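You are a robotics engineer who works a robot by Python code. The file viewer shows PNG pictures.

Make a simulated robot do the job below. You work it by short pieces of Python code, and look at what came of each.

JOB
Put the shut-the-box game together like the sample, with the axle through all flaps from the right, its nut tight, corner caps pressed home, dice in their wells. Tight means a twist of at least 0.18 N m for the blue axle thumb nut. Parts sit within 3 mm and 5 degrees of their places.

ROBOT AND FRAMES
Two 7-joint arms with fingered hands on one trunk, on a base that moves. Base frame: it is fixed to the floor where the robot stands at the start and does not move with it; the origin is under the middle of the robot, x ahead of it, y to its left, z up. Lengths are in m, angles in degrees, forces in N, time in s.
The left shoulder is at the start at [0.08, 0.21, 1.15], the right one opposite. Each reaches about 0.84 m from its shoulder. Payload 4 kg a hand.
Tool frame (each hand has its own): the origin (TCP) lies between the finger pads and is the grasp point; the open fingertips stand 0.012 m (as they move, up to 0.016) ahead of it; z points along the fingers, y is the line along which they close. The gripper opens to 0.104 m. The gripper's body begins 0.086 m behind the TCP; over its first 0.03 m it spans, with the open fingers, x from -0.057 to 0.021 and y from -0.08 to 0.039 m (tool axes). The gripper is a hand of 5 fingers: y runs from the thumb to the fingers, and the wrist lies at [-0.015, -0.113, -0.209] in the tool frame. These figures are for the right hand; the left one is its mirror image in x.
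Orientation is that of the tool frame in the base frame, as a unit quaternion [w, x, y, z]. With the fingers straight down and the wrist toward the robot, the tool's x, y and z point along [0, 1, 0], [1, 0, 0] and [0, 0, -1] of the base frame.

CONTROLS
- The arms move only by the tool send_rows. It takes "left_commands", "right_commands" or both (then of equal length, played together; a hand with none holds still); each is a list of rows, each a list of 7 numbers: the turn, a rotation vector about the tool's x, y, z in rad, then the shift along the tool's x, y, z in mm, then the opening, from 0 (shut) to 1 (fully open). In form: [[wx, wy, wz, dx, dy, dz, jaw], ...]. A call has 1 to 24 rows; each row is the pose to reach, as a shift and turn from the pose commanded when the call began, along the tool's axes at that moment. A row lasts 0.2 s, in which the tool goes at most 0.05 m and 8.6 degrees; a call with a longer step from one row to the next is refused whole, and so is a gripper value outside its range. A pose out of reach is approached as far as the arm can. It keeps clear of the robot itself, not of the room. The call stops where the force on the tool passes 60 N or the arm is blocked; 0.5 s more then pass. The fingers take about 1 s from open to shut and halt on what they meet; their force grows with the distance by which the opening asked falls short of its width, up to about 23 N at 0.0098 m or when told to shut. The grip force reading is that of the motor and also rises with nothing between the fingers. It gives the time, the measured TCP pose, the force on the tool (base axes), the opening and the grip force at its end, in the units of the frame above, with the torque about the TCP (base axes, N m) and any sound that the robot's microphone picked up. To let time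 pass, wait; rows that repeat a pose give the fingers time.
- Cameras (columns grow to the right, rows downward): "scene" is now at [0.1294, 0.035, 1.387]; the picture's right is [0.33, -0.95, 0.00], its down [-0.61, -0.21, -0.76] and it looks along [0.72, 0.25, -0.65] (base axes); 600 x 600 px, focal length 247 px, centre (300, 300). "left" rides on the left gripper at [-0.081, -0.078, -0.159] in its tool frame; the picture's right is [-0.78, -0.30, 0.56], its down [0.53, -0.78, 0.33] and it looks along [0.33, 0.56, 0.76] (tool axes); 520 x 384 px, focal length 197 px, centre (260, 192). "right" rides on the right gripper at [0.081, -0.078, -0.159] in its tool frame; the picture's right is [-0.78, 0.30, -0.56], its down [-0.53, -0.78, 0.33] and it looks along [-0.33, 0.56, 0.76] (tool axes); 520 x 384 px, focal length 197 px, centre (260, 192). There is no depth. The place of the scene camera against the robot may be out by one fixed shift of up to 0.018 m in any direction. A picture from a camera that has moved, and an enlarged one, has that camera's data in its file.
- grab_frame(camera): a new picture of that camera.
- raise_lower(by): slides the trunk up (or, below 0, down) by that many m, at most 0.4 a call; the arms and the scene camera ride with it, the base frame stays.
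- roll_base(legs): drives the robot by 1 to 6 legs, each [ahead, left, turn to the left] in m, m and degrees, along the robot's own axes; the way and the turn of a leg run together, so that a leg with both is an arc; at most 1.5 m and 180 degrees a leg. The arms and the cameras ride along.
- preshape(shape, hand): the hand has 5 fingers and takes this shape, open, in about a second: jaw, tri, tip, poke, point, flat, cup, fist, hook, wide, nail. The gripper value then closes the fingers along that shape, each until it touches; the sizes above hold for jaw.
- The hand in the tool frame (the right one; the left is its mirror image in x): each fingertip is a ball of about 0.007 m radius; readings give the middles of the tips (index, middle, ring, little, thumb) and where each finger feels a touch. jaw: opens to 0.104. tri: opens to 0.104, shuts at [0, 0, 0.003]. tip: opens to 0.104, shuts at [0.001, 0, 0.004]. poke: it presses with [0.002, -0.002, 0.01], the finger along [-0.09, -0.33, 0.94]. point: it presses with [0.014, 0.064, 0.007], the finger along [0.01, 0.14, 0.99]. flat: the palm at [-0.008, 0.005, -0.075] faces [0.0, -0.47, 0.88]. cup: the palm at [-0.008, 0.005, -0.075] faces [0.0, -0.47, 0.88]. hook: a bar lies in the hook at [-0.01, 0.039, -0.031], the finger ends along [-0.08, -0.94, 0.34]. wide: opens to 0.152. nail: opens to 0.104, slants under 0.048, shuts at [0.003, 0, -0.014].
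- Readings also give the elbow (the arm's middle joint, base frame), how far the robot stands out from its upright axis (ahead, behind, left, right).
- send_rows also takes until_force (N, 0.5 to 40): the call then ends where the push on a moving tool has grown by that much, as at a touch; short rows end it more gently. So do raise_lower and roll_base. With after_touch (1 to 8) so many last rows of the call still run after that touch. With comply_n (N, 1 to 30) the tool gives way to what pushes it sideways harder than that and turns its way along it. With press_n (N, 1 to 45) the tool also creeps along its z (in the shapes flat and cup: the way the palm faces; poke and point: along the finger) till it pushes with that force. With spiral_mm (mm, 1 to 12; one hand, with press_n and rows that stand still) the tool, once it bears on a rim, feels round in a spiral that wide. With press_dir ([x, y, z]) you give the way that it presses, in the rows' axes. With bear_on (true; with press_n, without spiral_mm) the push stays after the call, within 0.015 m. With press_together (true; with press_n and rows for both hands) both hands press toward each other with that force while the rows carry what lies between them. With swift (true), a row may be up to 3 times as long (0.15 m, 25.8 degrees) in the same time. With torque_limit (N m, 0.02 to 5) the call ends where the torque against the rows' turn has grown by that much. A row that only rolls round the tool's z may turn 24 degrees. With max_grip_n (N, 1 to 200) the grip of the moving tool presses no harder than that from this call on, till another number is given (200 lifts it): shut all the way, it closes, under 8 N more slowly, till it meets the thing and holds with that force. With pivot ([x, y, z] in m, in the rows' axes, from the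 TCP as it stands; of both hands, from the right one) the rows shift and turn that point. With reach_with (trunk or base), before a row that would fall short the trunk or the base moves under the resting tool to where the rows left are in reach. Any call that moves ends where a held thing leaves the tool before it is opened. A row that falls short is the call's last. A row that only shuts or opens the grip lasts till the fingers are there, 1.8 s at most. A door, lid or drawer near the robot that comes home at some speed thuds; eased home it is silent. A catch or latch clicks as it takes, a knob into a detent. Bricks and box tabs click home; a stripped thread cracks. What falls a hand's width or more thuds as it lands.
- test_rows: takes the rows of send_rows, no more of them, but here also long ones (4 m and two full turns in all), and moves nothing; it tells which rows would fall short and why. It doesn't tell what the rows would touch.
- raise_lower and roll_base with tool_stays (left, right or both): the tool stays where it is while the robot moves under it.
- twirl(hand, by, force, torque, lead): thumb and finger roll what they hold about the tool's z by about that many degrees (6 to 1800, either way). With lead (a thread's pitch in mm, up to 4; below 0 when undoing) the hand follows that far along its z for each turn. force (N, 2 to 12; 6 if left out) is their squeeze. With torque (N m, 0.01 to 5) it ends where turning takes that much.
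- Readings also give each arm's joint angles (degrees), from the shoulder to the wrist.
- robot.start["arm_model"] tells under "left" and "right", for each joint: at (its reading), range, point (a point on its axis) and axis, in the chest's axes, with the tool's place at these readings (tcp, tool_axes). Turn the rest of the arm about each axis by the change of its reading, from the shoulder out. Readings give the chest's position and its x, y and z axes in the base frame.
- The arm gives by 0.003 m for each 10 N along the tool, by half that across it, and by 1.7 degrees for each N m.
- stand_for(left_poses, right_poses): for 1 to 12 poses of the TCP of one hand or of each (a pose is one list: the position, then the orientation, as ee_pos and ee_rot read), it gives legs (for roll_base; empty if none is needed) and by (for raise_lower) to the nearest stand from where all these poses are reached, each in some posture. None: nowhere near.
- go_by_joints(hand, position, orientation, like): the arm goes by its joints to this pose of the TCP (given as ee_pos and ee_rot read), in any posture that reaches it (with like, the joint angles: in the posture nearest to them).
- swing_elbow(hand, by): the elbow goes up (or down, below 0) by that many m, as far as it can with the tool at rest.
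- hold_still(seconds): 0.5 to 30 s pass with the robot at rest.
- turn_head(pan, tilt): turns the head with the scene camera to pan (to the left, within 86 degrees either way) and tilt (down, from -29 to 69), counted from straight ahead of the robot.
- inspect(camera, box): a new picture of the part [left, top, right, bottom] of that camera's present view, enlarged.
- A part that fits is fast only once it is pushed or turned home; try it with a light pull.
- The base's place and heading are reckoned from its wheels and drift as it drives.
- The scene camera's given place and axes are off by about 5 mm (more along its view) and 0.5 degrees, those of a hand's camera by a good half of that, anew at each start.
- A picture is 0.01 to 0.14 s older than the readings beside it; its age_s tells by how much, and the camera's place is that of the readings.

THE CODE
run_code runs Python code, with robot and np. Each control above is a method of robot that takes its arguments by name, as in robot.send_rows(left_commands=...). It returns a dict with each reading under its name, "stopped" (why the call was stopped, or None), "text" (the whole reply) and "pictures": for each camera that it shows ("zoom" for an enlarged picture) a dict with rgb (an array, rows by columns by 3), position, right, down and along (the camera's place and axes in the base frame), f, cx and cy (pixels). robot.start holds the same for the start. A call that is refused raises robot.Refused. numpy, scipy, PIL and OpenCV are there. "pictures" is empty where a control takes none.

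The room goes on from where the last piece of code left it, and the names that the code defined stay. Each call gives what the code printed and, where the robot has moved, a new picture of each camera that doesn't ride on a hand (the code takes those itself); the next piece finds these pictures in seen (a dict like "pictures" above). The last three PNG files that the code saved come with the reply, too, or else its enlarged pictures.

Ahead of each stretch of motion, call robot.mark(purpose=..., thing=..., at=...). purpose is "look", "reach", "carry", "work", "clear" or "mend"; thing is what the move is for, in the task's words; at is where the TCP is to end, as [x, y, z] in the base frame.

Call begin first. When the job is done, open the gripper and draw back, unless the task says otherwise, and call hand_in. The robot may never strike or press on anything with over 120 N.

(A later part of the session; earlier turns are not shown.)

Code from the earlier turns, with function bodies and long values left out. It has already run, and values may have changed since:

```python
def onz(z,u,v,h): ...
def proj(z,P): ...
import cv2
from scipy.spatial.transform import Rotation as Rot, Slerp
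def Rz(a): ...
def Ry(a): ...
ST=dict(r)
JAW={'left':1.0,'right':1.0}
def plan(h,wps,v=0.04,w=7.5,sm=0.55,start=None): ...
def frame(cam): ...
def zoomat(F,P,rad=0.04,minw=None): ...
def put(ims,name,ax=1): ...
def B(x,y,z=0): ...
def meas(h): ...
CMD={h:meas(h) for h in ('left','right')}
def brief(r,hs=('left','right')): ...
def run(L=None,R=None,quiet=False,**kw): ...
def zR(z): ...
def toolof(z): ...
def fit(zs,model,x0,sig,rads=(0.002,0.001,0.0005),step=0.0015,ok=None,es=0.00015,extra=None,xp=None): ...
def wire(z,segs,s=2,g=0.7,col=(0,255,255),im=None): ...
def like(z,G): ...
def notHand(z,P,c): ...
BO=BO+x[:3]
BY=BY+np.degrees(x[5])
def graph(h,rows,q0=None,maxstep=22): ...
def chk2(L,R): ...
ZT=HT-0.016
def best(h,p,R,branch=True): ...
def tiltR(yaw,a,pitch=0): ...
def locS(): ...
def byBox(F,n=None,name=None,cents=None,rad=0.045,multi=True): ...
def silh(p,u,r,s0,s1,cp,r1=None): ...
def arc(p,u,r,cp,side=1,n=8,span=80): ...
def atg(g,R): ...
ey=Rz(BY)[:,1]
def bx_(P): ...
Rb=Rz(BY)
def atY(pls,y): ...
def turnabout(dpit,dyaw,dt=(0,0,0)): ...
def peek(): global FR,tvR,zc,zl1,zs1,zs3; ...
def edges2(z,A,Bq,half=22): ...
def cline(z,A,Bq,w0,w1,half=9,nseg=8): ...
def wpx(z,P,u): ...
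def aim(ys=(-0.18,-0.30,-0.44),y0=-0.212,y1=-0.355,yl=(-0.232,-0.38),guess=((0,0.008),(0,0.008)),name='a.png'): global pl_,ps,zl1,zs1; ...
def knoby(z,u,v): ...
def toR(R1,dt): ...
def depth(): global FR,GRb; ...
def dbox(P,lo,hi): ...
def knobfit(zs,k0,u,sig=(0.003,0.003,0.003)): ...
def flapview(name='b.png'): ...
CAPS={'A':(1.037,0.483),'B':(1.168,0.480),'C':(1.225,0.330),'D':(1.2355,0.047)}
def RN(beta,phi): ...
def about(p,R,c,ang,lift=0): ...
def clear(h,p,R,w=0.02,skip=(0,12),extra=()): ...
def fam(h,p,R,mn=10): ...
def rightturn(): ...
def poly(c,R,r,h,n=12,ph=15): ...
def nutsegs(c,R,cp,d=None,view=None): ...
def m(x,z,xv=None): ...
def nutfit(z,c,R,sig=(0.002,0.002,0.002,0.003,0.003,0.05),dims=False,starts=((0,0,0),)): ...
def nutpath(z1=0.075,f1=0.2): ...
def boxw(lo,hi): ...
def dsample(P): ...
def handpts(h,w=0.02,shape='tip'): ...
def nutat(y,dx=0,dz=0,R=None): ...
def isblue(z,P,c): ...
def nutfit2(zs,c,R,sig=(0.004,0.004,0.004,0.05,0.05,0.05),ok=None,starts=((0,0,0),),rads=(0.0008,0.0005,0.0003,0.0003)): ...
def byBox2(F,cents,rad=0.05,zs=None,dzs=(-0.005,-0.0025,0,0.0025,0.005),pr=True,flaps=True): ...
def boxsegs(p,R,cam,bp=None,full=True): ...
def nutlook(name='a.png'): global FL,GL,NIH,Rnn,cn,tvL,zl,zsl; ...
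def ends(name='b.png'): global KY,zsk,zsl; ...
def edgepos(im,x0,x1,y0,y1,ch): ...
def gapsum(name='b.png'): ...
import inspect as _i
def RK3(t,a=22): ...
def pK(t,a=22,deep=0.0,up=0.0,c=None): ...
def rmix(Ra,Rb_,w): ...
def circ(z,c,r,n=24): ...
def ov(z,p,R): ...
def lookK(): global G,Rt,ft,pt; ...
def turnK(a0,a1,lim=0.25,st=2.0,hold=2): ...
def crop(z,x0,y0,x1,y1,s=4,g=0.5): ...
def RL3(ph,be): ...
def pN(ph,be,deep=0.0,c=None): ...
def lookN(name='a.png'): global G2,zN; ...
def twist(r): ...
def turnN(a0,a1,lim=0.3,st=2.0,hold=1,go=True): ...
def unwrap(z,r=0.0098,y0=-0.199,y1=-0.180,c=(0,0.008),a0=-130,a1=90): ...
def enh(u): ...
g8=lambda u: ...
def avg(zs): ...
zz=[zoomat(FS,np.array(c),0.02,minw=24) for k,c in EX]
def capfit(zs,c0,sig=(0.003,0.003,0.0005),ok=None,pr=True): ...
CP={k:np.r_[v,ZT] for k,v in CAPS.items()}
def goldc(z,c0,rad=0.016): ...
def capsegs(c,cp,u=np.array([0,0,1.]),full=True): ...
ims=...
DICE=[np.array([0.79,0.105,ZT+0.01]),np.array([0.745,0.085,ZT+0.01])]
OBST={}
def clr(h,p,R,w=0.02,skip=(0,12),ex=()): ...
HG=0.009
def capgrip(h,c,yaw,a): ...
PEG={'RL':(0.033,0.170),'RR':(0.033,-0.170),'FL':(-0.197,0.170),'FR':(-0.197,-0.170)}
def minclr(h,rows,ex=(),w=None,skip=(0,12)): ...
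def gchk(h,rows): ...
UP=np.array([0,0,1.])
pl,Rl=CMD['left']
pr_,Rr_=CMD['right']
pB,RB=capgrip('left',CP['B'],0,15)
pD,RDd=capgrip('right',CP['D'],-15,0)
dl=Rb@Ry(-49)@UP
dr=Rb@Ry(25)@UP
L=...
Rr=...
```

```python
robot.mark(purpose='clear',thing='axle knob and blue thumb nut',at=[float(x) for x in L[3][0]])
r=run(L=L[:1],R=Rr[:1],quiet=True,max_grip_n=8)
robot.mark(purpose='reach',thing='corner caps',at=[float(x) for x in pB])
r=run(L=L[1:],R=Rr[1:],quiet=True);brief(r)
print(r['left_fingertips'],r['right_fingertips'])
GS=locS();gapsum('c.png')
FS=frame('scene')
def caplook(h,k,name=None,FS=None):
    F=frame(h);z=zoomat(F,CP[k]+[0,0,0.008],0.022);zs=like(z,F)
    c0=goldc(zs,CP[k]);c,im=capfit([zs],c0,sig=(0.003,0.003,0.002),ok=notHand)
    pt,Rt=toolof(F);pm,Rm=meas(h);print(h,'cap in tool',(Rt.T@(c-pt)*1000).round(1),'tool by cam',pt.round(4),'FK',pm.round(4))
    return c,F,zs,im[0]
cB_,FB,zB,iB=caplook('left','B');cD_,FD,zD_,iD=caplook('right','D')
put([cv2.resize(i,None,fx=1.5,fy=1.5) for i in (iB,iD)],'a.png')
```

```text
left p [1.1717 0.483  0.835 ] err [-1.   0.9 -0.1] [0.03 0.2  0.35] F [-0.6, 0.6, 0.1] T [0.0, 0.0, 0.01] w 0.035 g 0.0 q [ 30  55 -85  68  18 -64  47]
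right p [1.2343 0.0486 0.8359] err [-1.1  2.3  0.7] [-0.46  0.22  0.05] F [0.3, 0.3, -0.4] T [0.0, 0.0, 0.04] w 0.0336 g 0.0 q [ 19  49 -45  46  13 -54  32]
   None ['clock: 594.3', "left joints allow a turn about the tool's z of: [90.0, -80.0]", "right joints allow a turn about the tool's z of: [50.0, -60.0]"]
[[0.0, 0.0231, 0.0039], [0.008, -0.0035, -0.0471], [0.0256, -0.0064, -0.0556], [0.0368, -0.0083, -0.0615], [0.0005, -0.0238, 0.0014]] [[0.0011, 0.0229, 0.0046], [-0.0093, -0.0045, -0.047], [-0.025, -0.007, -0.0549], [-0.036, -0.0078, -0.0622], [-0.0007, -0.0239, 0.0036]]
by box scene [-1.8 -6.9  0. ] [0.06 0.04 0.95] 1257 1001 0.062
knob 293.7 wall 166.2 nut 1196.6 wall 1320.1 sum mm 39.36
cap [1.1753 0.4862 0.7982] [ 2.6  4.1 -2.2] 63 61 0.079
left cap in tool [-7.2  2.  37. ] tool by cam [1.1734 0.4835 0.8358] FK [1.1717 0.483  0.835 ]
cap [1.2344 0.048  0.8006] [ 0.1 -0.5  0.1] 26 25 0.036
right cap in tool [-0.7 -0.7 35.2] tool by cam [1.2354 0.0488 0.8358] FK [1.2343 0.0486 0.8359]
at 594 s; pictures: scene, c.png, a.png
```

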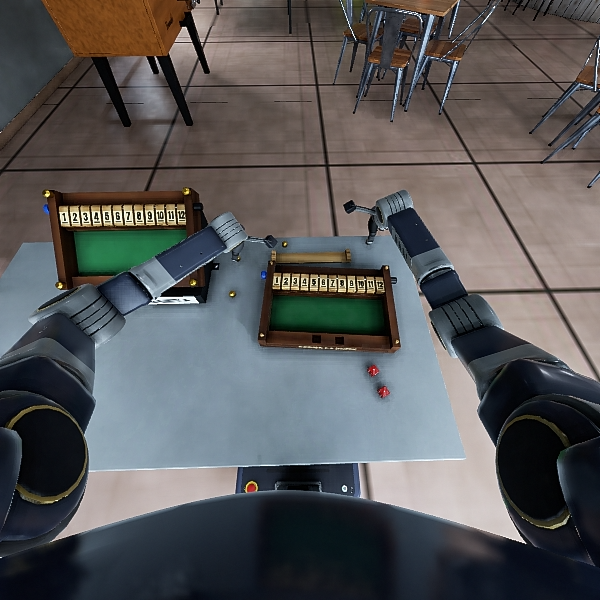

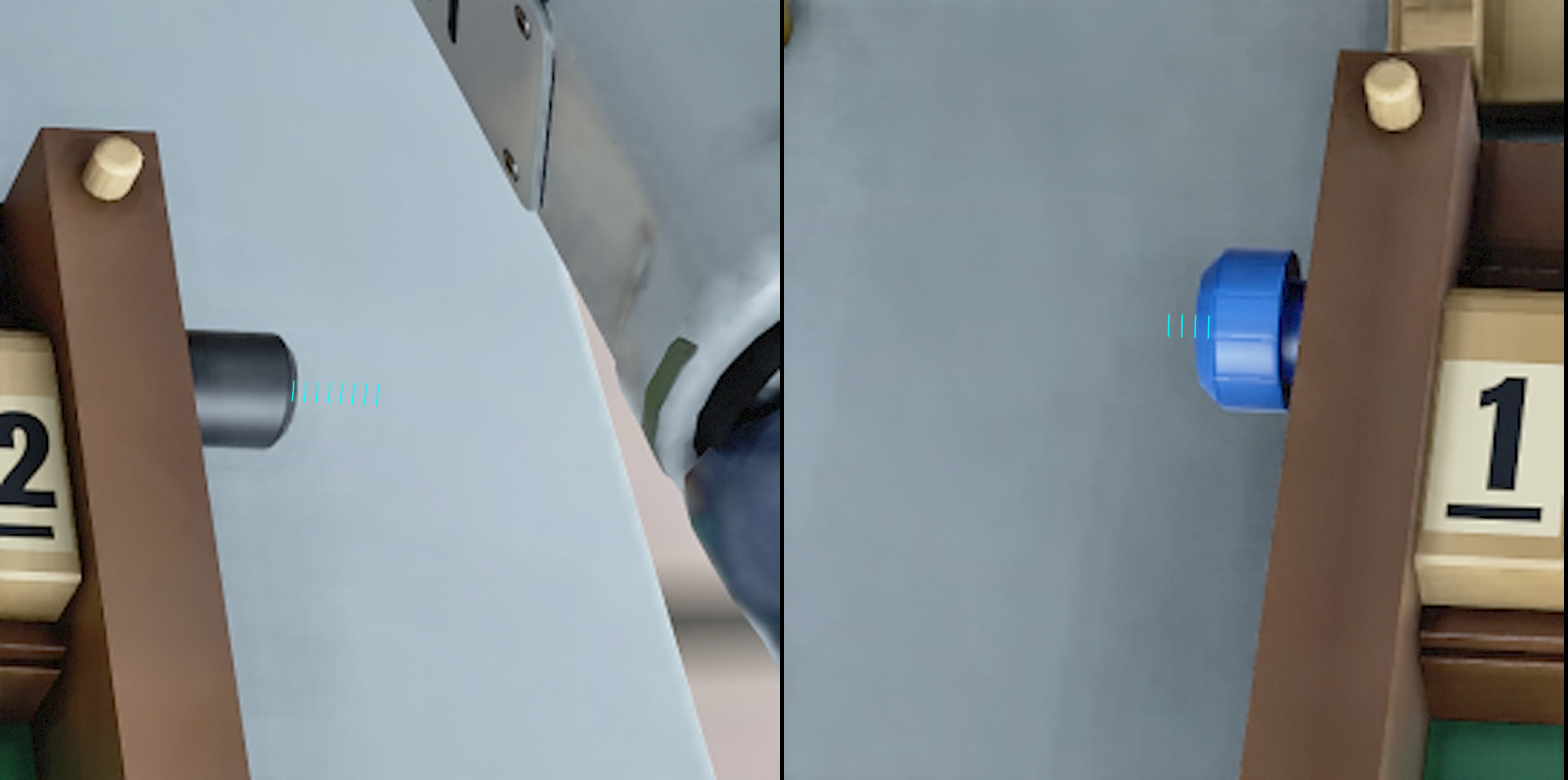

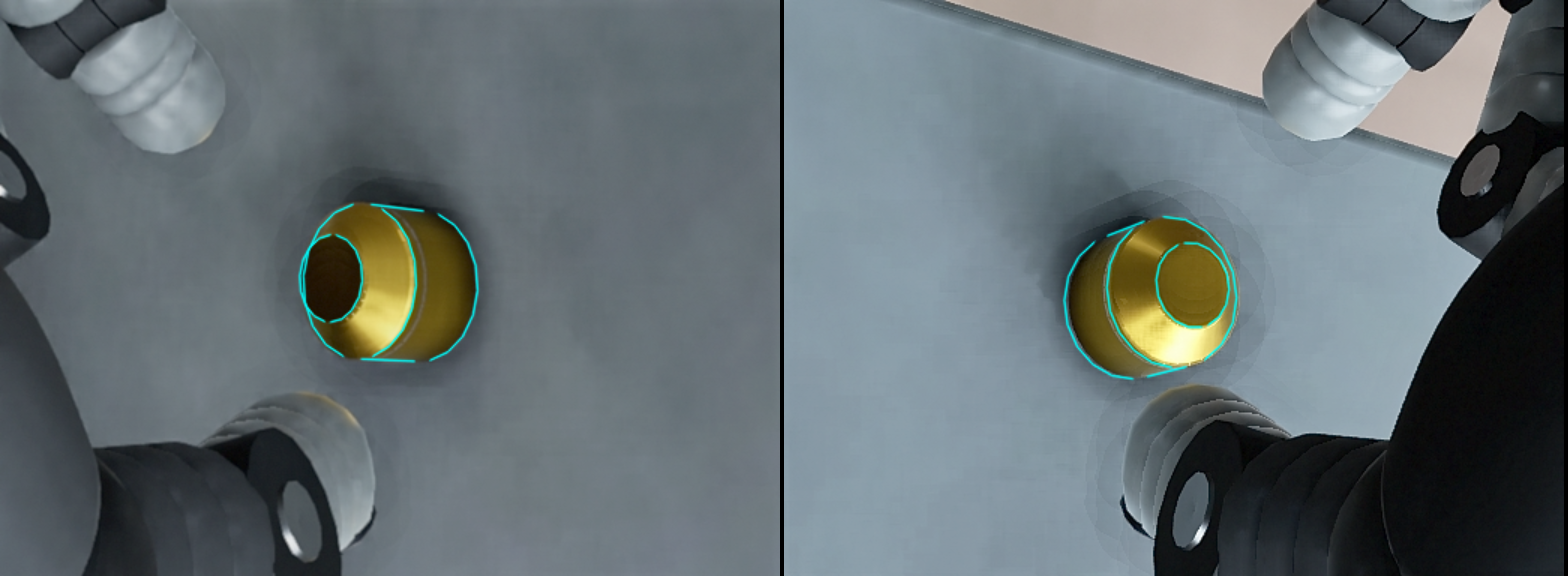

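```python
def reanchor():
    global BO,BY,Rb,ey,GS
    F=frame('scene');G=byBox(F,cents=[(-0.01,0.12,0.01),(-0.01,-0.12,0),(-0.16,0.16,0.02),(-0.16,-0.16,0.02)],rad=0.06)
    D=zR(G)@zR(F).T;p=F['position']+D.T@(BO-G['position']);R=D.T@Rz(BY)
    BO=np.r_[p[:2],BO[2]];BY=float(np.degrees(np.arctan2(R[1,0],R[0,0])));Rb=Rz(BY);ey=Rb[:,1];print('box',p.round(4),round(BY,2));GS=locS()
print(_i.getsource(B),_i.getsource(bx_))
reanchor()
def slide(c,F,dz):   # move the estimate along the sight line by dz in height
    u=c-F['position'];return c+u*dz/u[2]
def tgt(h,c,F,hg=0.0082):
    pt,Rt=toolof(F);p0,R0=CMD[h];return p0+(c+[0,0,hg]-(pt+Rt@np.array([0,-0.0004,0.0036]))),R0
tB=tgt('left',slide(cB_,FB,0.0011),FB);tD=tgt('right',cD_,FD);print(tB[0],tD[0],pB,pD)
L=plan('left',[(tB[0]+UP*0.008,tB[1],0.28),(tB[0],tB[1],0.26,0.003)],v=0.008);Rr=plan('right',[(tD[0]+UP*0.008,tD[1],0.28),(tD[0],tD[1],0.26,0.003)],v=0.008)
robot.mark(purpose='reach',thing='corner caps',at=[float(x) for x in tB[0]])
r=run(L=L,R=Rr,until_force=3,quiet=True);brief(r)
if not r['stopped']:
    r=run(L=[(*tB,0.0)],R=[(*tD,0.0)],max_grip_n=8,quiet=True);brief(r);print(r['left_fingertips'],r['right_fingertips'])
def held(h,c0=None):
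    F=frame(h);pt,Rt=toolof(F);c0=pt+Rt@np.array([0,0,0.0036])-UP*0.0082 if c0 is None else c0
    z=like(zoomat(F,c0+UP*0.008,0.022),F);return F,z,c0
ims=[]
for h in ('left','right'):
    F,z,c0=held(h);c,im=capfit([z],c0,sig=(0.002,0.002,0.002),ok=notHand);pt,Rt=toolof(F);ft=np.array(ST[h+'_fingertips'])
    print(h,'tips over cap bottom',[((pt+Rt@ft[i]-c)*1000).round(1) for i in (0,4)]);ims+=im
put([cv2.resize(i,None,fx=1.5,fy=1.5) for i in ims],'a.png')
```

```text
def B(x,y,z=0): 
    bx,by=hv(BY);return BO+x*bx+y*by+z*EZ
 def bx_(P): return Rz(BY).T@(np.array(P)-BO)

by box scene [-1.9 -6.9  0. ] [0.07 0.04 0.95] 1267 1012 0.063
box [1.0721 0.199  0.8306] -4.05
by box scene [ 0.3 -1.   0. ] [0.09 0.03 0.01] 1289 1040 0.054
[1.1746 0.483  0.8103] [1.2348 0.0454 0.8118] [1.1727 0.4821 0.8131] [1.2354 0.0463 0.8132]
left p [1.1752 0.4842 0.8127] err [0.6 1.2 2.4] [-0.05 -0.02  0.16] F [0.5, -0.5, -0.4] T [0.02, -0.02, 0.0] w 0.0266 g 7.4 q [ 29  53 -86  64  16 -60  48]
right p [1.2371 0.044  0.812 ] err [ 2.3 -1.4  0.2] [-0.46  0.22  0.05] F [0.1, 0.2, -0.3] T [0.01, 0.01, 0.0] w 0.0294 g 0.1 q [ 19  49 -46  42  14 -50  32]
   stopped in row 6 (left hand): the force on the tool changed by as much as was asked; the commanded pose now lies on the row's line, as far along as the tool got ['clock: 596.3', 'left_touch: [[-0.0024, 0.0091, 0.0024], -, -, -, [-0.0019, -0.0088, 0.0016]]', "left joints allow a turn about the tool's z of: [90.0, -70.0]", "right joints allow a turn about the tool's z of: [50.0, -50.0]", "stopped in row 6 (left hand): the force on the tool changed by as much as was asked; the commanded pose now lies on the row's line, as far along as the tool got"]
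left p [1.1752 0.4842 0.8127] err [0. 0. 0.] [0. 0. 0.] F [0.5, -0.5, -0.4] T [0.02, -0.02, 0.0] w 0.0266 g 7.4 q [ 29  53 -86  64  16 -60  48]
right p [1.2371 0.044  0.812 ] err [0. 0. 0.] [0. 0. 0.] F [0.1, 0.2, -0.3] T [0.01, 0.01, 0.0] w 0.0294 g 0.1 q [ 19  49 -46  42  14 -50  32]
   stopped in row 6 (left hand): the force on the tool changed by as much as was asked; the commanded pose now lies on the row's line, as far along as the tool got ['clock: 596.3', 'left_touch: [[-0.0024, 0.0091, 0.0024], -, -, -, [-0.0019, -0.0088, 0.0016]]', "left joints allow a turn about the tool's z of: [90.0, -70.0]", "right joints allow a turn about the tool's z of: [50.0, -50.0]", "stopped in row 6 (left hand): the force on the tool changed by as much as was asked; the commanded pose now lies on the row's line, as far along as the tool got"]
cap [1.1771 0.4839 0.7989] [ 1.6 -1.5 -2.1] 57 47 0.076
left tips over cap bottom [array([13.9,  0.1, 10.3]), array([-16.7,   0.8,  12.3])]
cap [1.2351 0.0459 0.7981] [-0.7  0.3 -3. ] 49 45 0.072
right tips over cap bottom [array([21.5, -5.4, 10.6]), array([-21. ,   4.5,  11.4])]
at 596 s; pictures: scene, a.png
```

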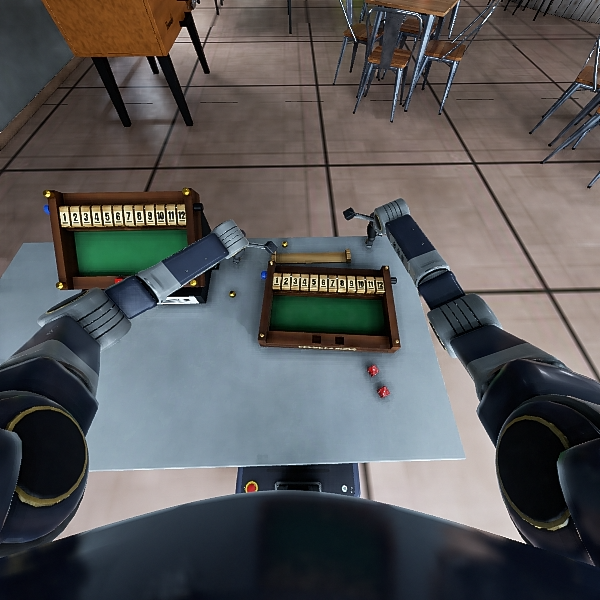

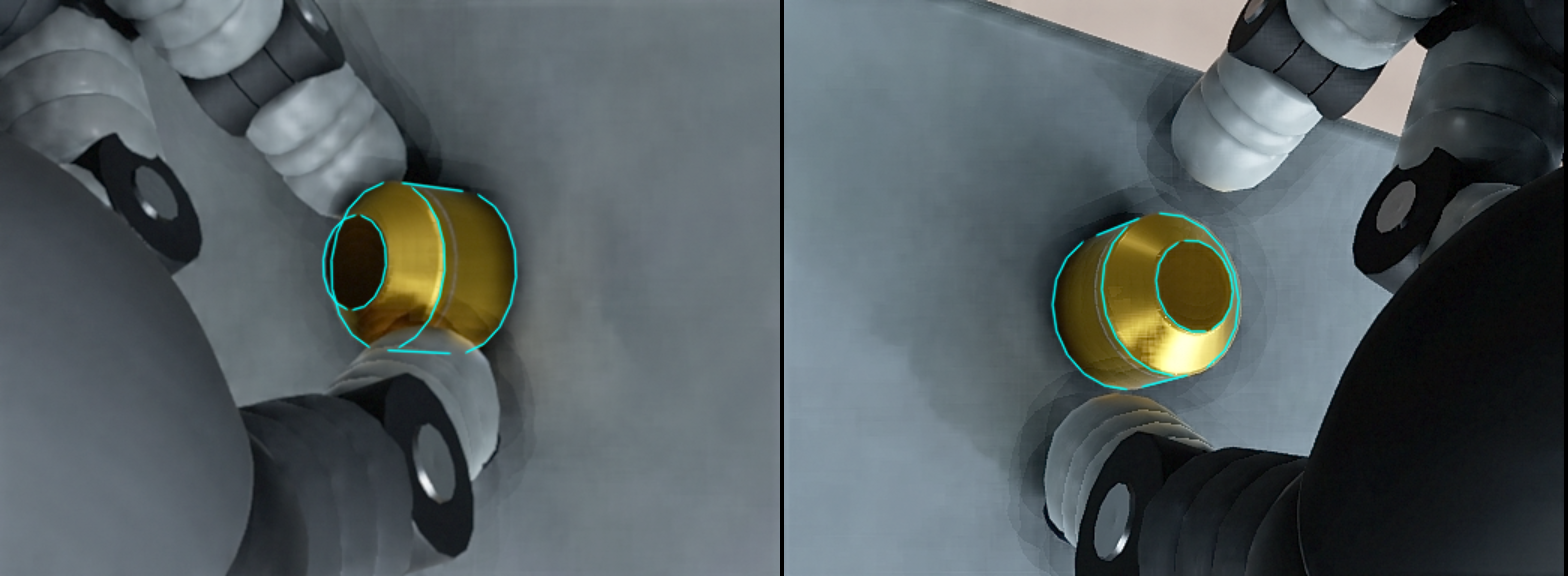

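```python
print(ST['left_fingertips'],ST['right_fingertips'])
FS=frame('scene');ims=[]
for h,k in (('left','B'),('right','D')):
    z=like(zoomat(FS,CP[k]+UP*0.01,0.02,minw=24),FS);F=frame(h);pt,Rt=toolof(F);ft=np.array(ST[h+'_fingertips'])
    ims.append(wire(z,circ(z,pt+Rt@ft[0],0.007)+circ(z,pt+Rt@ft[4],0.007)+capsegs(CP[k],z['position']),s=1.3,g=0.6))
put(ims,'a.png')
```

```text
[[-0.0014, 0.0155, 0.0032], [0.0095, -0.0043, -0.0496], [0.0249, -0.0068, -0.0582], [0.0361, -0.008, -0.0649], [-0.0001, -0.0151, 0.0015]] [[0.0004, 0.0214, 0.0042], [-0.0093, -0.0045, -0.047], [-0.025, -0.007, -0.0549], [-0.036, -0.0078, -0.0622], [-0.0009, -0.0222, 0.0034]]
at 596 s; pictures: a.png
```

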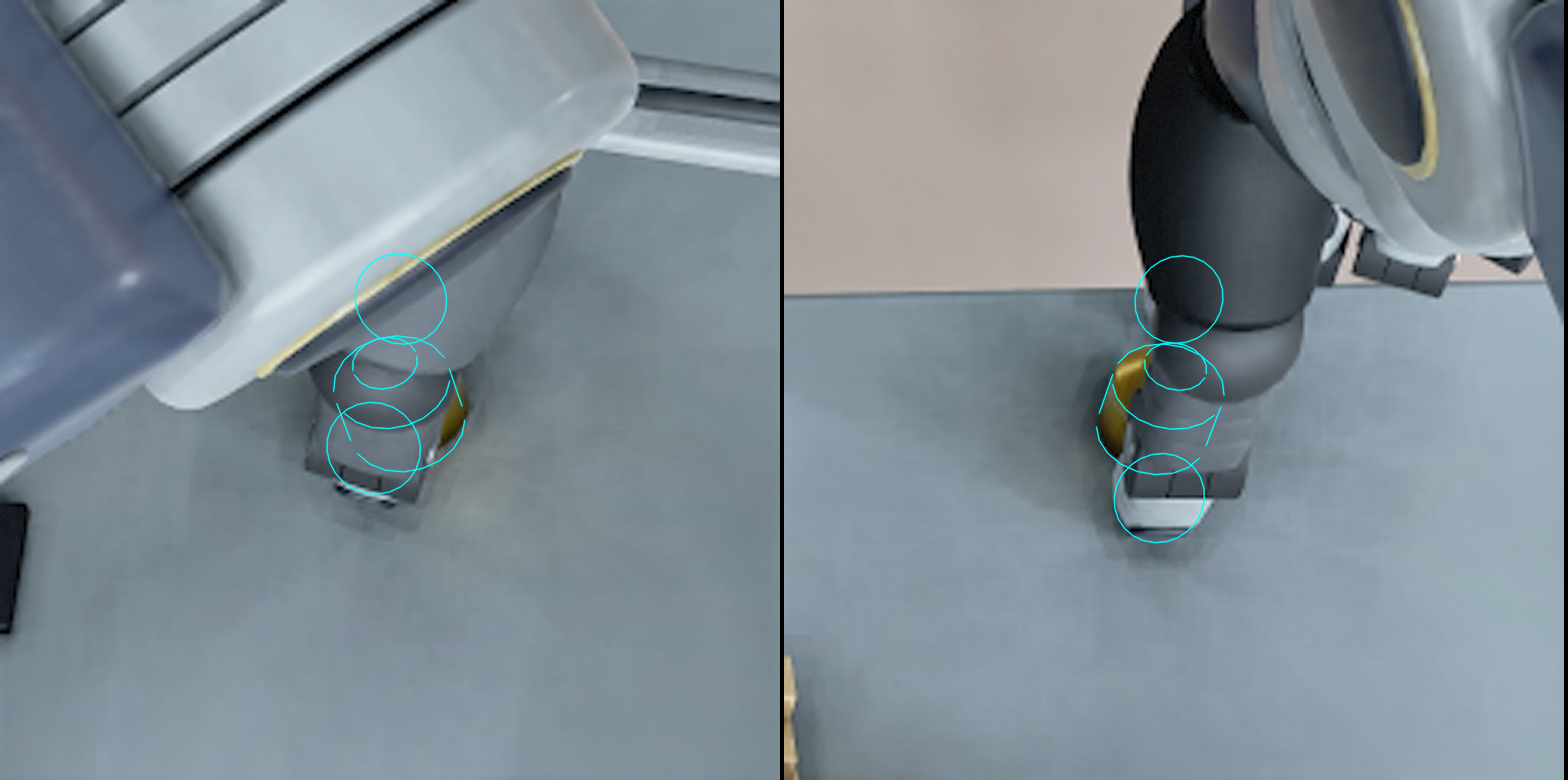

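```python
JAW['left']=0.2;JAW['right']=0.283
pl,Rl=CMD['left'];pr_,Rr_=CMD['right']
r=run(L=[(pl,Rl,0.29)],quiet=True);print(r['left_fingertips'],r['left_gripper_width'])
def tdir(h,d=(0,0,-1)): return [float(x) for x in CMD[h][1].T@np.array(d,float)]
r=run(L=[(pl,Rl,0.29)]*5,R=[(pr_,Rr_,0.283)]*5,press_n=2,quiet=True)
print(r['left_fingertips'],r['right_fingertips'])
```

```text
[[0.0001, 0.0195, 0.0038], [0.0091, -0.0045, -0.0483], [0.0251, -0.0078, -0.0559], [0.036, -0.0089, -0.0627], [-0.0004, -0.0217, 0.0021]] 0.029
left p [1.1753 0.4839 0.813 ] err [ 0.1 -0.3  0.3] [0. 0. 0.] F [-0.3, -0.3, 1.1] T [-0.01, -0.01, -0.02] w 0.0281 g 0.1 q [ 29  53 -85  63  16 -60  48]
right p [1.2368 0.0443 0.8115] err [-0.3  0.3 -0.5] [ 0.07 -0.09  0.  ] F [-0.8, 0.3, 1.5] T [0.02, -0.05, 0.01] w 0.0321 g 0.0 q [ 18  49 -46  42  14 -49  33]
   None ['clock: 598.9', 'left_mean force: [-0.12, -0.48, 2.5]', 'left_touch: [[-0.003, 0.024, 0.0124], -, -, -, [-0.0041, -0.0252, 0.0111]]', 'right_mean force: [0.08, 0.15, 2.07]', 'right_touch: [[0.0031, 0.0227, 0.0115], -, -, -, -]', "left joints allow a turn about the tool's z of: [90.0, -70.0]", "right joints allow a turn about the tool's z of: [50.0, -50.0]"]
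[[0.0004, 0.0217, 0.0033], [0.0093, -0.0043, -0.0471], [0.0251, -0.0078, -0.0559], [0.0361, -0.0076, -0.062], [-0.0002, -0.023, 0.0036]] [[0.0004, 0.0214, 0.0042], [-0.0093, -0.0045, -0.047], [-0.025, -0.007, -0.0549], [-0.036, -0.0078, -0.0622], [-0.0009, -0.0222, 0.0034]]
at 599 s; pictures: scene
```

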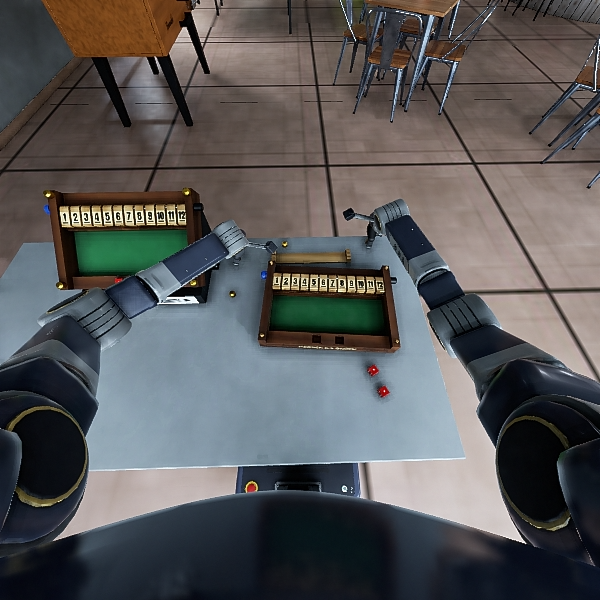

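```python
pl,Rl=CMD['left'];pr_,Rr_=CMD['right'];ZTOUCH={'left':pl[2],'right':pr_[2]}
r=run(L=[(pl+UP*0.0008,Rl,0.26),(pl+UP*0.0008,Rl,0.0)],R=[(pr_+UP*0.0008,Rr_,0.25),(pr_+UP*0.0008,Rr_,0.0)],max_grip_n=10,quiet=True);brief(r);print(r['left_fingertips'],r['right_fingertips'])
ims=[];HC={}
for h in ('left','right'):
    F,z,c0=held(h);c,im=capfit([z],c0,sig=(0.002,0.002,0.002),ok=notHand);pt,Rt=toolof(F);ft=np.array(ST[h+'_fingertips'])
    print(h,'tips over cap bottom',[((pt+Rt@ft[i]-c)*1000).round(1) for i in (0,4)]);ims+=im;HC[h]=(Rt.T@(c-pt),Rt.T@UP)
put([cv2.resize(i,None,fx=1.5,fy=1.5) for i in ims],'a.png');print(HC)
```

```text
left p [1.1756 0.4846 0.8131] err [ 0.3  0.7 -0.7] [ 0.08 -0.08 -0.01] F [0.7, 0.8, 3.1] T [0.01, -0.05, -0.01] w 0.0104 g 9.4 q [ 29  53 -85  64  16 -60  48]
right p [1.2344 0.047  0.8119] err [-2.4  2.7 -0.4] [-0.07  0.09 -0.  ] F [-0.2, -0.4, 0.0] T [-0.02, 0.02, -0.01] w 0.0199 g 4.3 q [ 19  49 -46  42  14 -50  33]
   None ['clock: 600.8', 'left_touch: [[-0.0014, 0.0089, 0.0056], -, -, -, [-0.0009, -0.0105, 0.0021]]', 'right_touch: [[0.0024, 0.0092, 0.004], -, -, -, [0.0019, -0.0082, 0.0032]]', "left joints allow a turn about the tool's z of: [90.0, -70.0]", "right joints allow a turn about the tool's z of: [50.0, -50.0]"]
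[[-0.0009, 0.0109, 0.0039], [0.0074, -0.0044, -0.0538], [0.0241, -0.0074, -0.0627], [0.036, -0.0082, -0.0673], [-0.0006, -0.0135, 0.0032]] [[0.0018, 0.014, 0.0035], [-0.0088, -0.0032, -0.0577], [-0.0247, -0.0048, -0.0633], [-0.0359, -0.0077, -0.0692], [-0.0008, -0.0148, 0.0022]]
cap [1.1772 0.4872 0.8032] [1.2 1.4 1.8] 15 10 0.097
left tips over cap bottom [array([ 9.7, -2.2,  5.9]), array([-14.7,  -2.1,   6.6])]
cap [1.2368 0.0484 0.8   ] [ 0.8  1.4 -2.1] 40 35 0.098
right tips over cap bottom [array([13.2, -3.2, 10.4]), array([-15.3,   1.6,  11.7])]
{'left': (array([-0.0003,  0.0012,  0.0102]), array([ 0.2617,  0.0025, -0.9651])), 'right': (array([0.0016, 0.0004, 0.0139]), array([-0.0081,  0.0012, -1.    ]))}
at 601 s; pictures: scene, a.png
```

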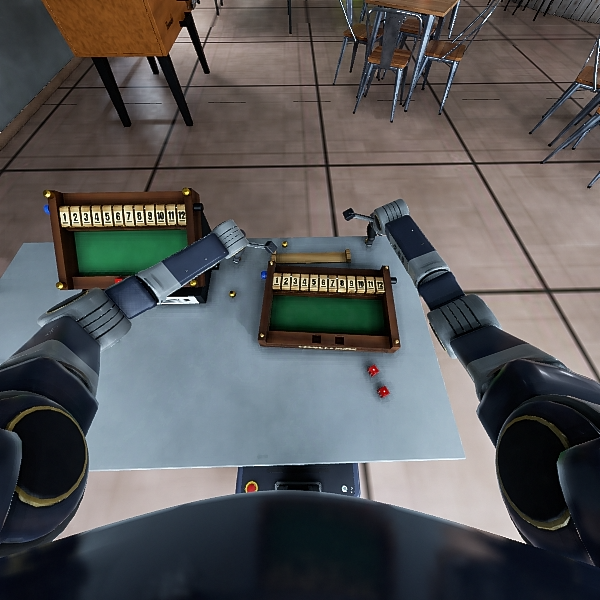

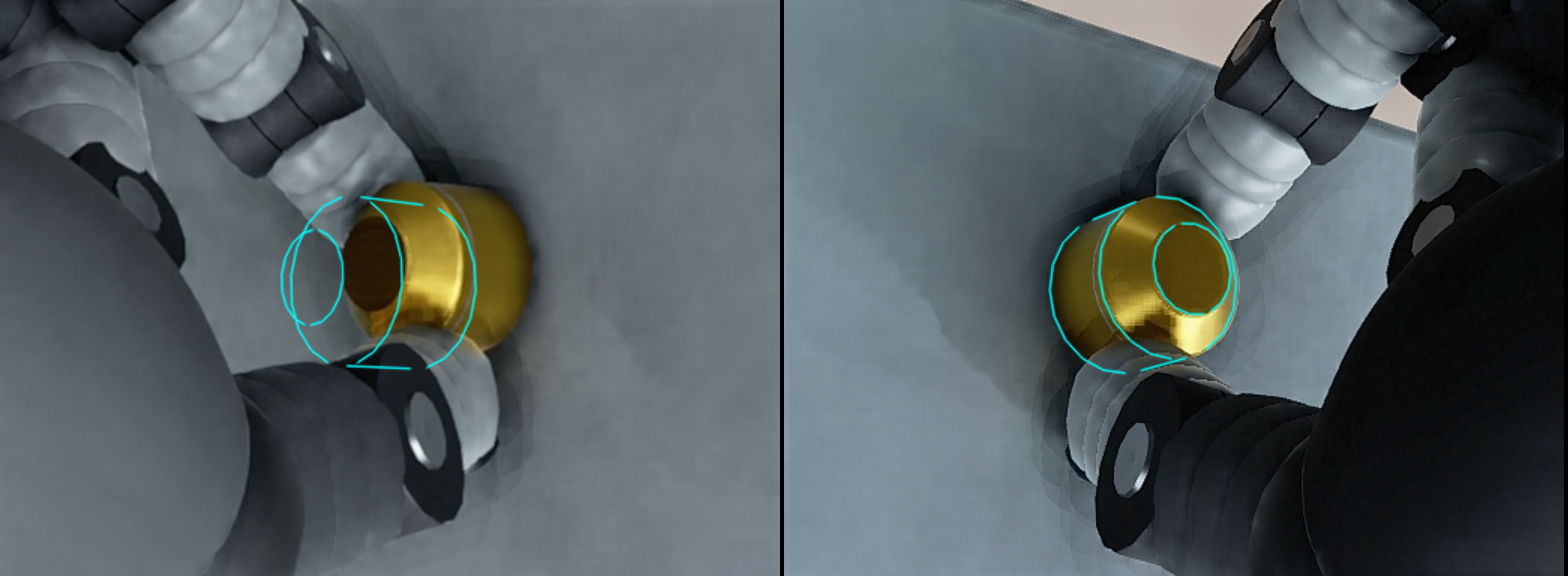

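```python
def capfit5(zs,c0,u0=UP,sig=(0.002,0.002,0.002),ts=0.15,ok=notHand,pr=True):
    def pose(x):
        u=Rot.from_rotvec([x[3],x[4],0]).apply(u0);return c0+x[:3]+0.008*(u0-u),u
    def m(x,z,xv=None):
        c,u=pose(x);return capsegs(c,z['position'],u)
    x,inf=fit(zs,m,np.zeros(5),list(sig)+[ts,ts],rads=(0.002,0.0012,0.0007,0.0004),step=0.0006,ok=ok)
    c,u=pose(x)
    if pr: print('cap',c.round(4),'tilt',np.degrees(x[3:]).round(1),inf['n'],inf['inl'],inf['med'])
    return c,u,inf,[m(x,z) for z in zs]
def heldfit(h,c0=None,u0=UP,s=1.5,F=None):
    F=frame(h) if F is None else F;pt,Rt=toolof(F);ft=np.array(ST[h+'_fingertips'])
    c0=pt+Rt@np.array([0,0,0.0036])-u0*0.009 if c0 is None else c0
    z=like(zoomat(F,c0+u0*0.008,0.022),F);c1=goldc(z,c0);res=[]
    for d in ((0,0,0),(0.001,0,0),(-0.001,0,0),(0,0.001,0),(0,-0.001,0)): res.append(capfit5([z],c1+np.array(d),u0,pr=False))
    c,u,inf,sg=max(res,key=lambda t:t[2]['inl'])
    print(h,'cap',c.round(4),'in tool',(Rt.T@(c-pt)*1000).round(1),'lean',np.degrees(u[:2]).round(1),inf['n'],inf['inl'],inf['med'],'tips',[((pt+Rt@ft[i]-c)*1000).round(1) for i in (0,4)])
    return c,u,F,wire(z,sg[0]+circ(z,pt+Rt@ft[0],0.007)+circ(z,pt+Rt@ft[4],0.007),s=s)
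o1=heldfit('left');o2=heldfit('right');put([o1[3],o2[3]],'a.png')
```

```text
left cap [1.1763 0.481  0.8008] in tool [-6.9  0.2 10.9] lean [-3.6 -0.8] 70 56 0.098 tips [array([10.6,  4. ,  8.4]), array([-13.8,   4.1,   9.1])]
right cap [1.2368 0.0483 0.8004] in tool [ 1.6  0.5 13.5] lean [-1.   1.2] 76 68 0.039 tips [array([13.1, -3.2, 10. ]), array([-15.4,   1.7,  11.3])]
at 601 s; pictures: a.png
```

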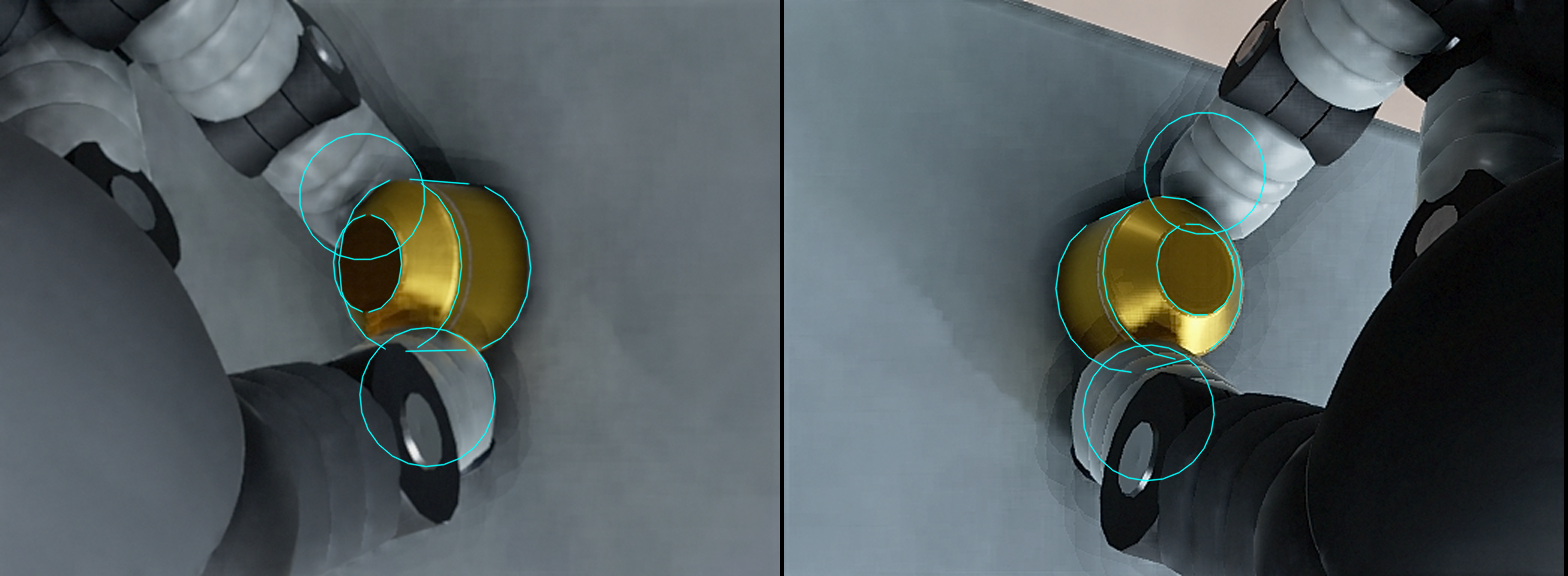

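```python
pl,Rl=CMD['left']
robot.mark(purpose='mend',thing='corner cap (re-centre the pinch)',at=[float(x) for x in pl+[0.001,-0.0037,0]])
t=pl+np.array([0.001,-0.0037,0.0002])
r=run(L=[(pl,Rl,0.27),(t,Rl,0.27),(t,Rl,0.27)],quiet=True,max_grip_n=6);brief(r,('left',))
o1=heldfit('left',c0=o1[0]);put([o1[3]],'a.png')
```

```text
left p [1.1756 0.4814 0.8132] err [-0.7  1.2 -0.8] [0. 0. 0.] F [-0.9, 0.3, 0.1] T [-0.04, -0.01, 0.0] w 0.0292 g 0.0 q [ 28  53 -85  63  16 -60  48]
   None ['clock: 602.6', 'right_touch: [[0.0017, 0.0089, 0.0029], -, -, -, [0.0009, -0.009, 0.0034]]', "left joints allow a turn about the tool's z of: [90.0, -70.0]"]
left cap [1.1763 0.4819 0.8004] in tool [-2.7 -0.4 12.8] lean [-1.3 -1.5] 83 70 0.084 tips [array([21.9, -0. ,  9.1]), array([-19.1,  -1.3,  10.9])]
at 603 s; pictures: scene, a.png
```

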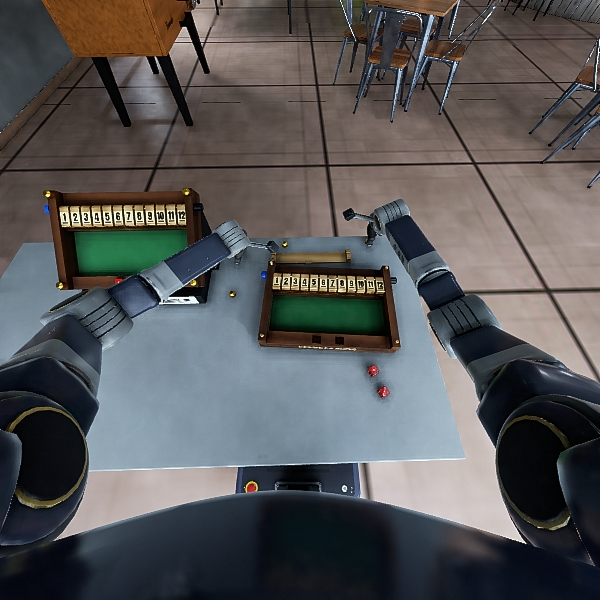

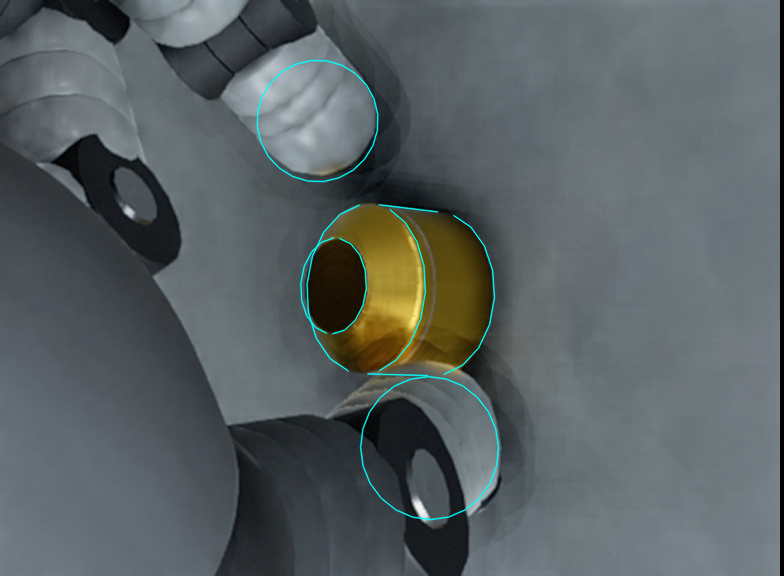

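```python
pl,Rl=CMD['left']
r=run(L=[(pl-UP*0.0004,Rl,0.0)],quiet=True,max_grip_n=6);brief(r);print(r['left_fingertips'])
oL=heldfit('left',c0=o1[0]);oR=heldfit('right',c0=o2[0]);put([oL[3],oR[3]],'a.png')
HC={}
for h,o in (('left',oL),('right',oR)):
    pt,Rt=toolof(o[2]);HC[h]=(Rt.T@(o[0]-pt),Rt.T@UP)
def overpeg(h,k,yaw,a,up):
    R=tiltR(yaw,a,0);return B(*PEG[k],0.0217+up)-R@HC[h][0],R
for k in 'BD': OBST.pop(k,None)
pl,Rl=CMD['left'];pr_,Rr_=CMD['right']
qL=overpeg('left','RL',-15,15,0.020);qR=overpeg('right','RR',0,0,0.020)
L=plan('left',[(pl+UP*0.02,Rl,0,0.008),(pl+[-0.015,-0.025,0.065],rmix(Rl,qL[1],0.2),0),(qL[0]+[0.01,0.015,0.006],rmix(Rl,qL[1],0.85),0),(*qL,0,0.012)],v=0.025)
Rr=plan('right',[(pr_+UP*0.02,Rr_,0,0.008),(pr_+[-0.025,-0.005,0.065],rmix(Rr_,qR[1],0.2),0),(qR[0]+[0.018,0.003,0.006],rmix(Rr_,qR[1],0.85),0),(*qR,0,0.012)],v=0.025)
print(len(L),len(Rr),minclr('left',L,skip=()),minclr('right',Rr,skip=()),chk2(L,Rr)[0],gchk('left',L),gchk('right',Rr))
```

```text
left p [1.1747 0.4816 0.8124] err [-1.6  1.4 -1.2] [0.08 0.08 0.01] F [-0.4, -0.2, 2.6] T [0.01, 0.0, 0.02] w 0.0158 g 3.1 q [ 29  53 -85  63  16 -60  48]
right p [1.2343 0.0469 0.8118] err [-2.5  2.6 -0.5] [-0.07  0.09 -0.  ] F [0.3, 0.0, -0.7] T [0.0, 0.02, -0.03] w 0.0198 g 4.5 q [ 19  49 -46  42  14 -50  33]
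   None ['clock: 604.0', 'left_touch: [[-0.0016, 0.0105, 0.006], -, -, -, [-0.0003, -0.0095, 0.0044]]', 'right_touch: [[0.0014, 0.009, 0.0031], -, -, -, [0.0016, -0.009, 0.0026]]', "left joints allow a turn about the tool's z of: [90.0, -70.0]"]
[[-0.0017, 0.0133, 0.0044], [0.009, -0.0044, -0.0514], [0.0242, -0.0068, -0.0598], [0.0356, -0.0079, -0.0666], [0.0001, -0.0145, 0.0026]]
left cap [1.1762 0.4801 0.8015] in tool [-5.  -0.6 10.7] lean [-0.4  2.2] 53 46 0.039 tips [array([13.9,  1.6,  6.9]), array([-13.9,   2.8,   9.1])]
right cap [1.2369 0.0474 0.8   ] in tool [ 1.   0.7 13.9] lean [-1.1  1. ] 70 65 0.038 tips [array([13. , -2.5, 10.4]), array([-15.9,   2.7,  11.7])]
11 12 {'table': (8, 0), 'box': (21, 10), 'peg': (16, 10)} {'table': (6, 0), 'box': (23, 11), 'peg': (18, 11)} every row is in reach (47, [24, 65, -97, 82, 27, -68, 53]) (39, [60, 71, -105, 90, 42, -48, 49])
at 604 s; pictures: scene, a.png
```

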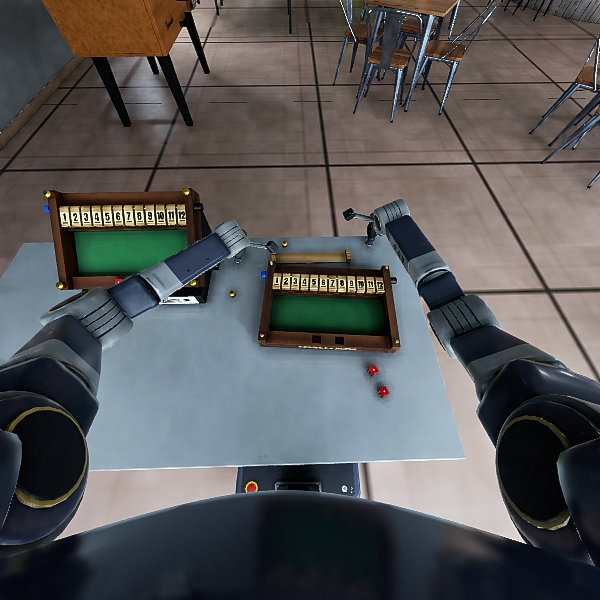

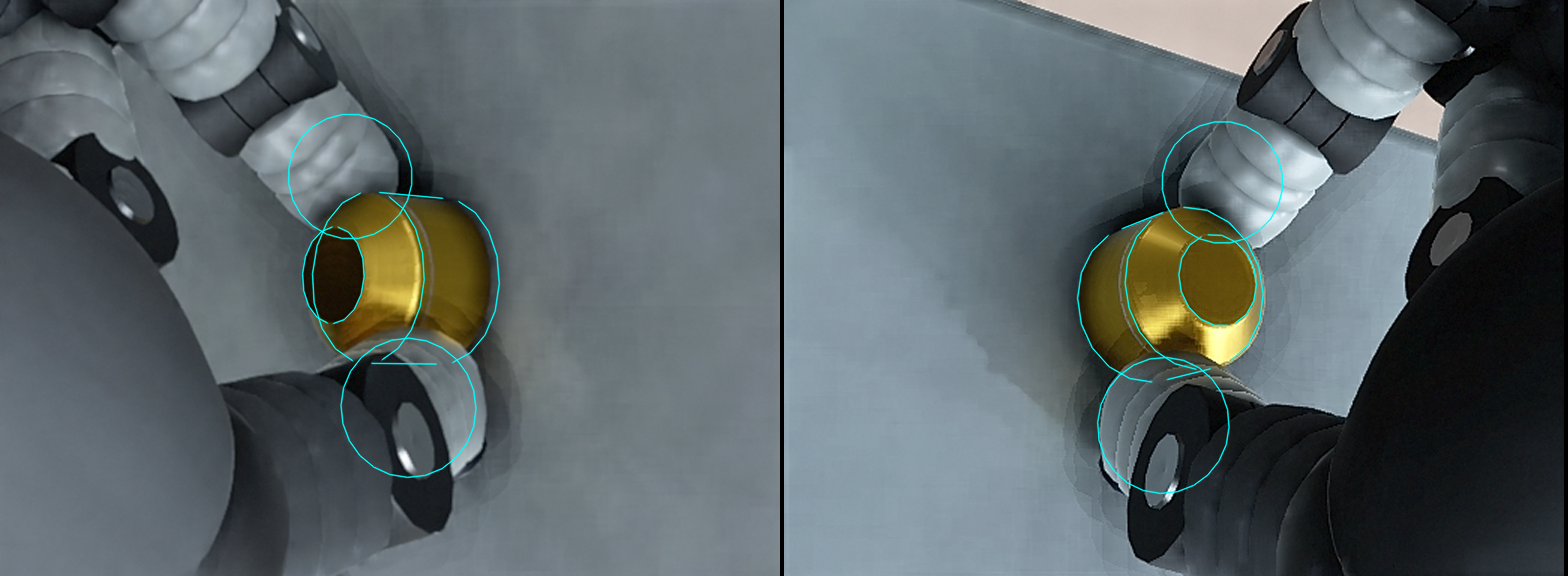

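```python
robot.mark(purpose='carry',thing='corner caps to the rear pegs',at=[float(x) for x in qL[0]])
r=run(L=L,R=Rr,quiet=True);brief(r);print(r['left_fingertips'],r['right_fingertips'])
def pegsegs(b,cp,hp=0.0085):
    return silh(b,UP,0.004,0.0005,hp-0.0015,cp)+arc(b,UP,0.004,cp,1,n=6,span=70)+arc(b+UP*hp,UP,0.003,cp,-1,n=6,span=80)
def cornersegs(k):
    x,y=PEG[k];s=np.sign(y);xe=0.04265 if x>0 else -0.2066;xi=xe-np.sign(x)*0.07;zw=0.02168
    return [((xe,s*0.161,zw),(xe,s*0.179,zw))]+[((xe-np.sign(x)*0.001,s*yy,zw),(xi,s*yy,zw)) for yy in (0.1602,0.17994)]
def look2(h,k,name=None):
    F=frame(h);pt,Rt=toolof(F)
    c,u,_,im=heldfit(h,c0=pt+Rt@HC[h][0],u0=Rt@HC[h][1],F=F)
    z=like(zoomat(F,B(*PEG[k],0.03),0.03),F)
    sg=[(B(*a),B(*b)) for a,b in cornersegs(k)]+pegsegs(B(*PEG[k],0.0217),z['position'])
    return F,c,u,im,z,wire(z,sg,s=1.5,g=0.6)
aL=look2('left','RL');aR=look2('right','RR')
put([aL[3],aR[3]],'a.png');put([aL[5],aR[5]],'b.png')
```

```text
left p [1.118  0.3674 0.8823] err [-0.1 -0.8 -1.2] [0.35 0.19 0.12] F [-0.5, 0.0, -0.5] T [0.0, 0.03, 0.01] w 0.0153 g 2.8 q [ 24  56 -86  82  19 -72  45]
right p [1.0905 0.0269 0.886 ] err [-1.7  0.7  0.2] [ 0.16  0.   -0.16] F [-0.8, 0.0, -0.4] T [0.02, 0.03, -0.02] w 0.017 g 10.3 q [ 49  28 -52  92  19 -71   6]
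   None ['clock: 606.8', 'left_touch: [[-0.0003, 0.0089, 0.0034], -, -, -, [-0.0002, -0.0087, 0.0038]]', 'right_touch: [[0.0011, 0.0084, 0.0034], -, -, -, [0.0013, -0.0092, 0.0022]]', "left joints allow a turn about the tool's z of: [120.0, -110.0]", "right joints allow a turn about the tool's z of: [100.0, -150.0]"]
[[0.0006, 0.0143, 0.0044], [0.0098, -0.0035, -0.0538], [0.0251, -0.0057, -0.0606], [0.0373, -0.007, -0.0661], [0.0001, -0.0145, 0.0026]] [[0.0011, 0.0127, 0.0035], [-0.0089, -0.0025, -0.0583], [-0.0246, -0.0043, -0.065], [-0.0365, -0.0061, -0.0705], [-0.0001, -0.0145, 0.0025]]
left cap [1.1175 0.3671 0.8707] in tool [-3.9  0.1 10.9] lean [-2.6 -1.6] 64 61 0.077 tips [array([14.5, -1.2,  7.4]), array([-13.6,   5.3,   9.1])]
right cap [1.0913 0.0283 0.8719] in tool [ 1.4  0.6 14.4] lean [-1.8  2.3] 92 89 0.064 tips [array([12.1, -0.4, 10.9]), array([-15.1,  -1.4,  11.9])]
at 607 s; pictures: scene, a.png, b.png
```

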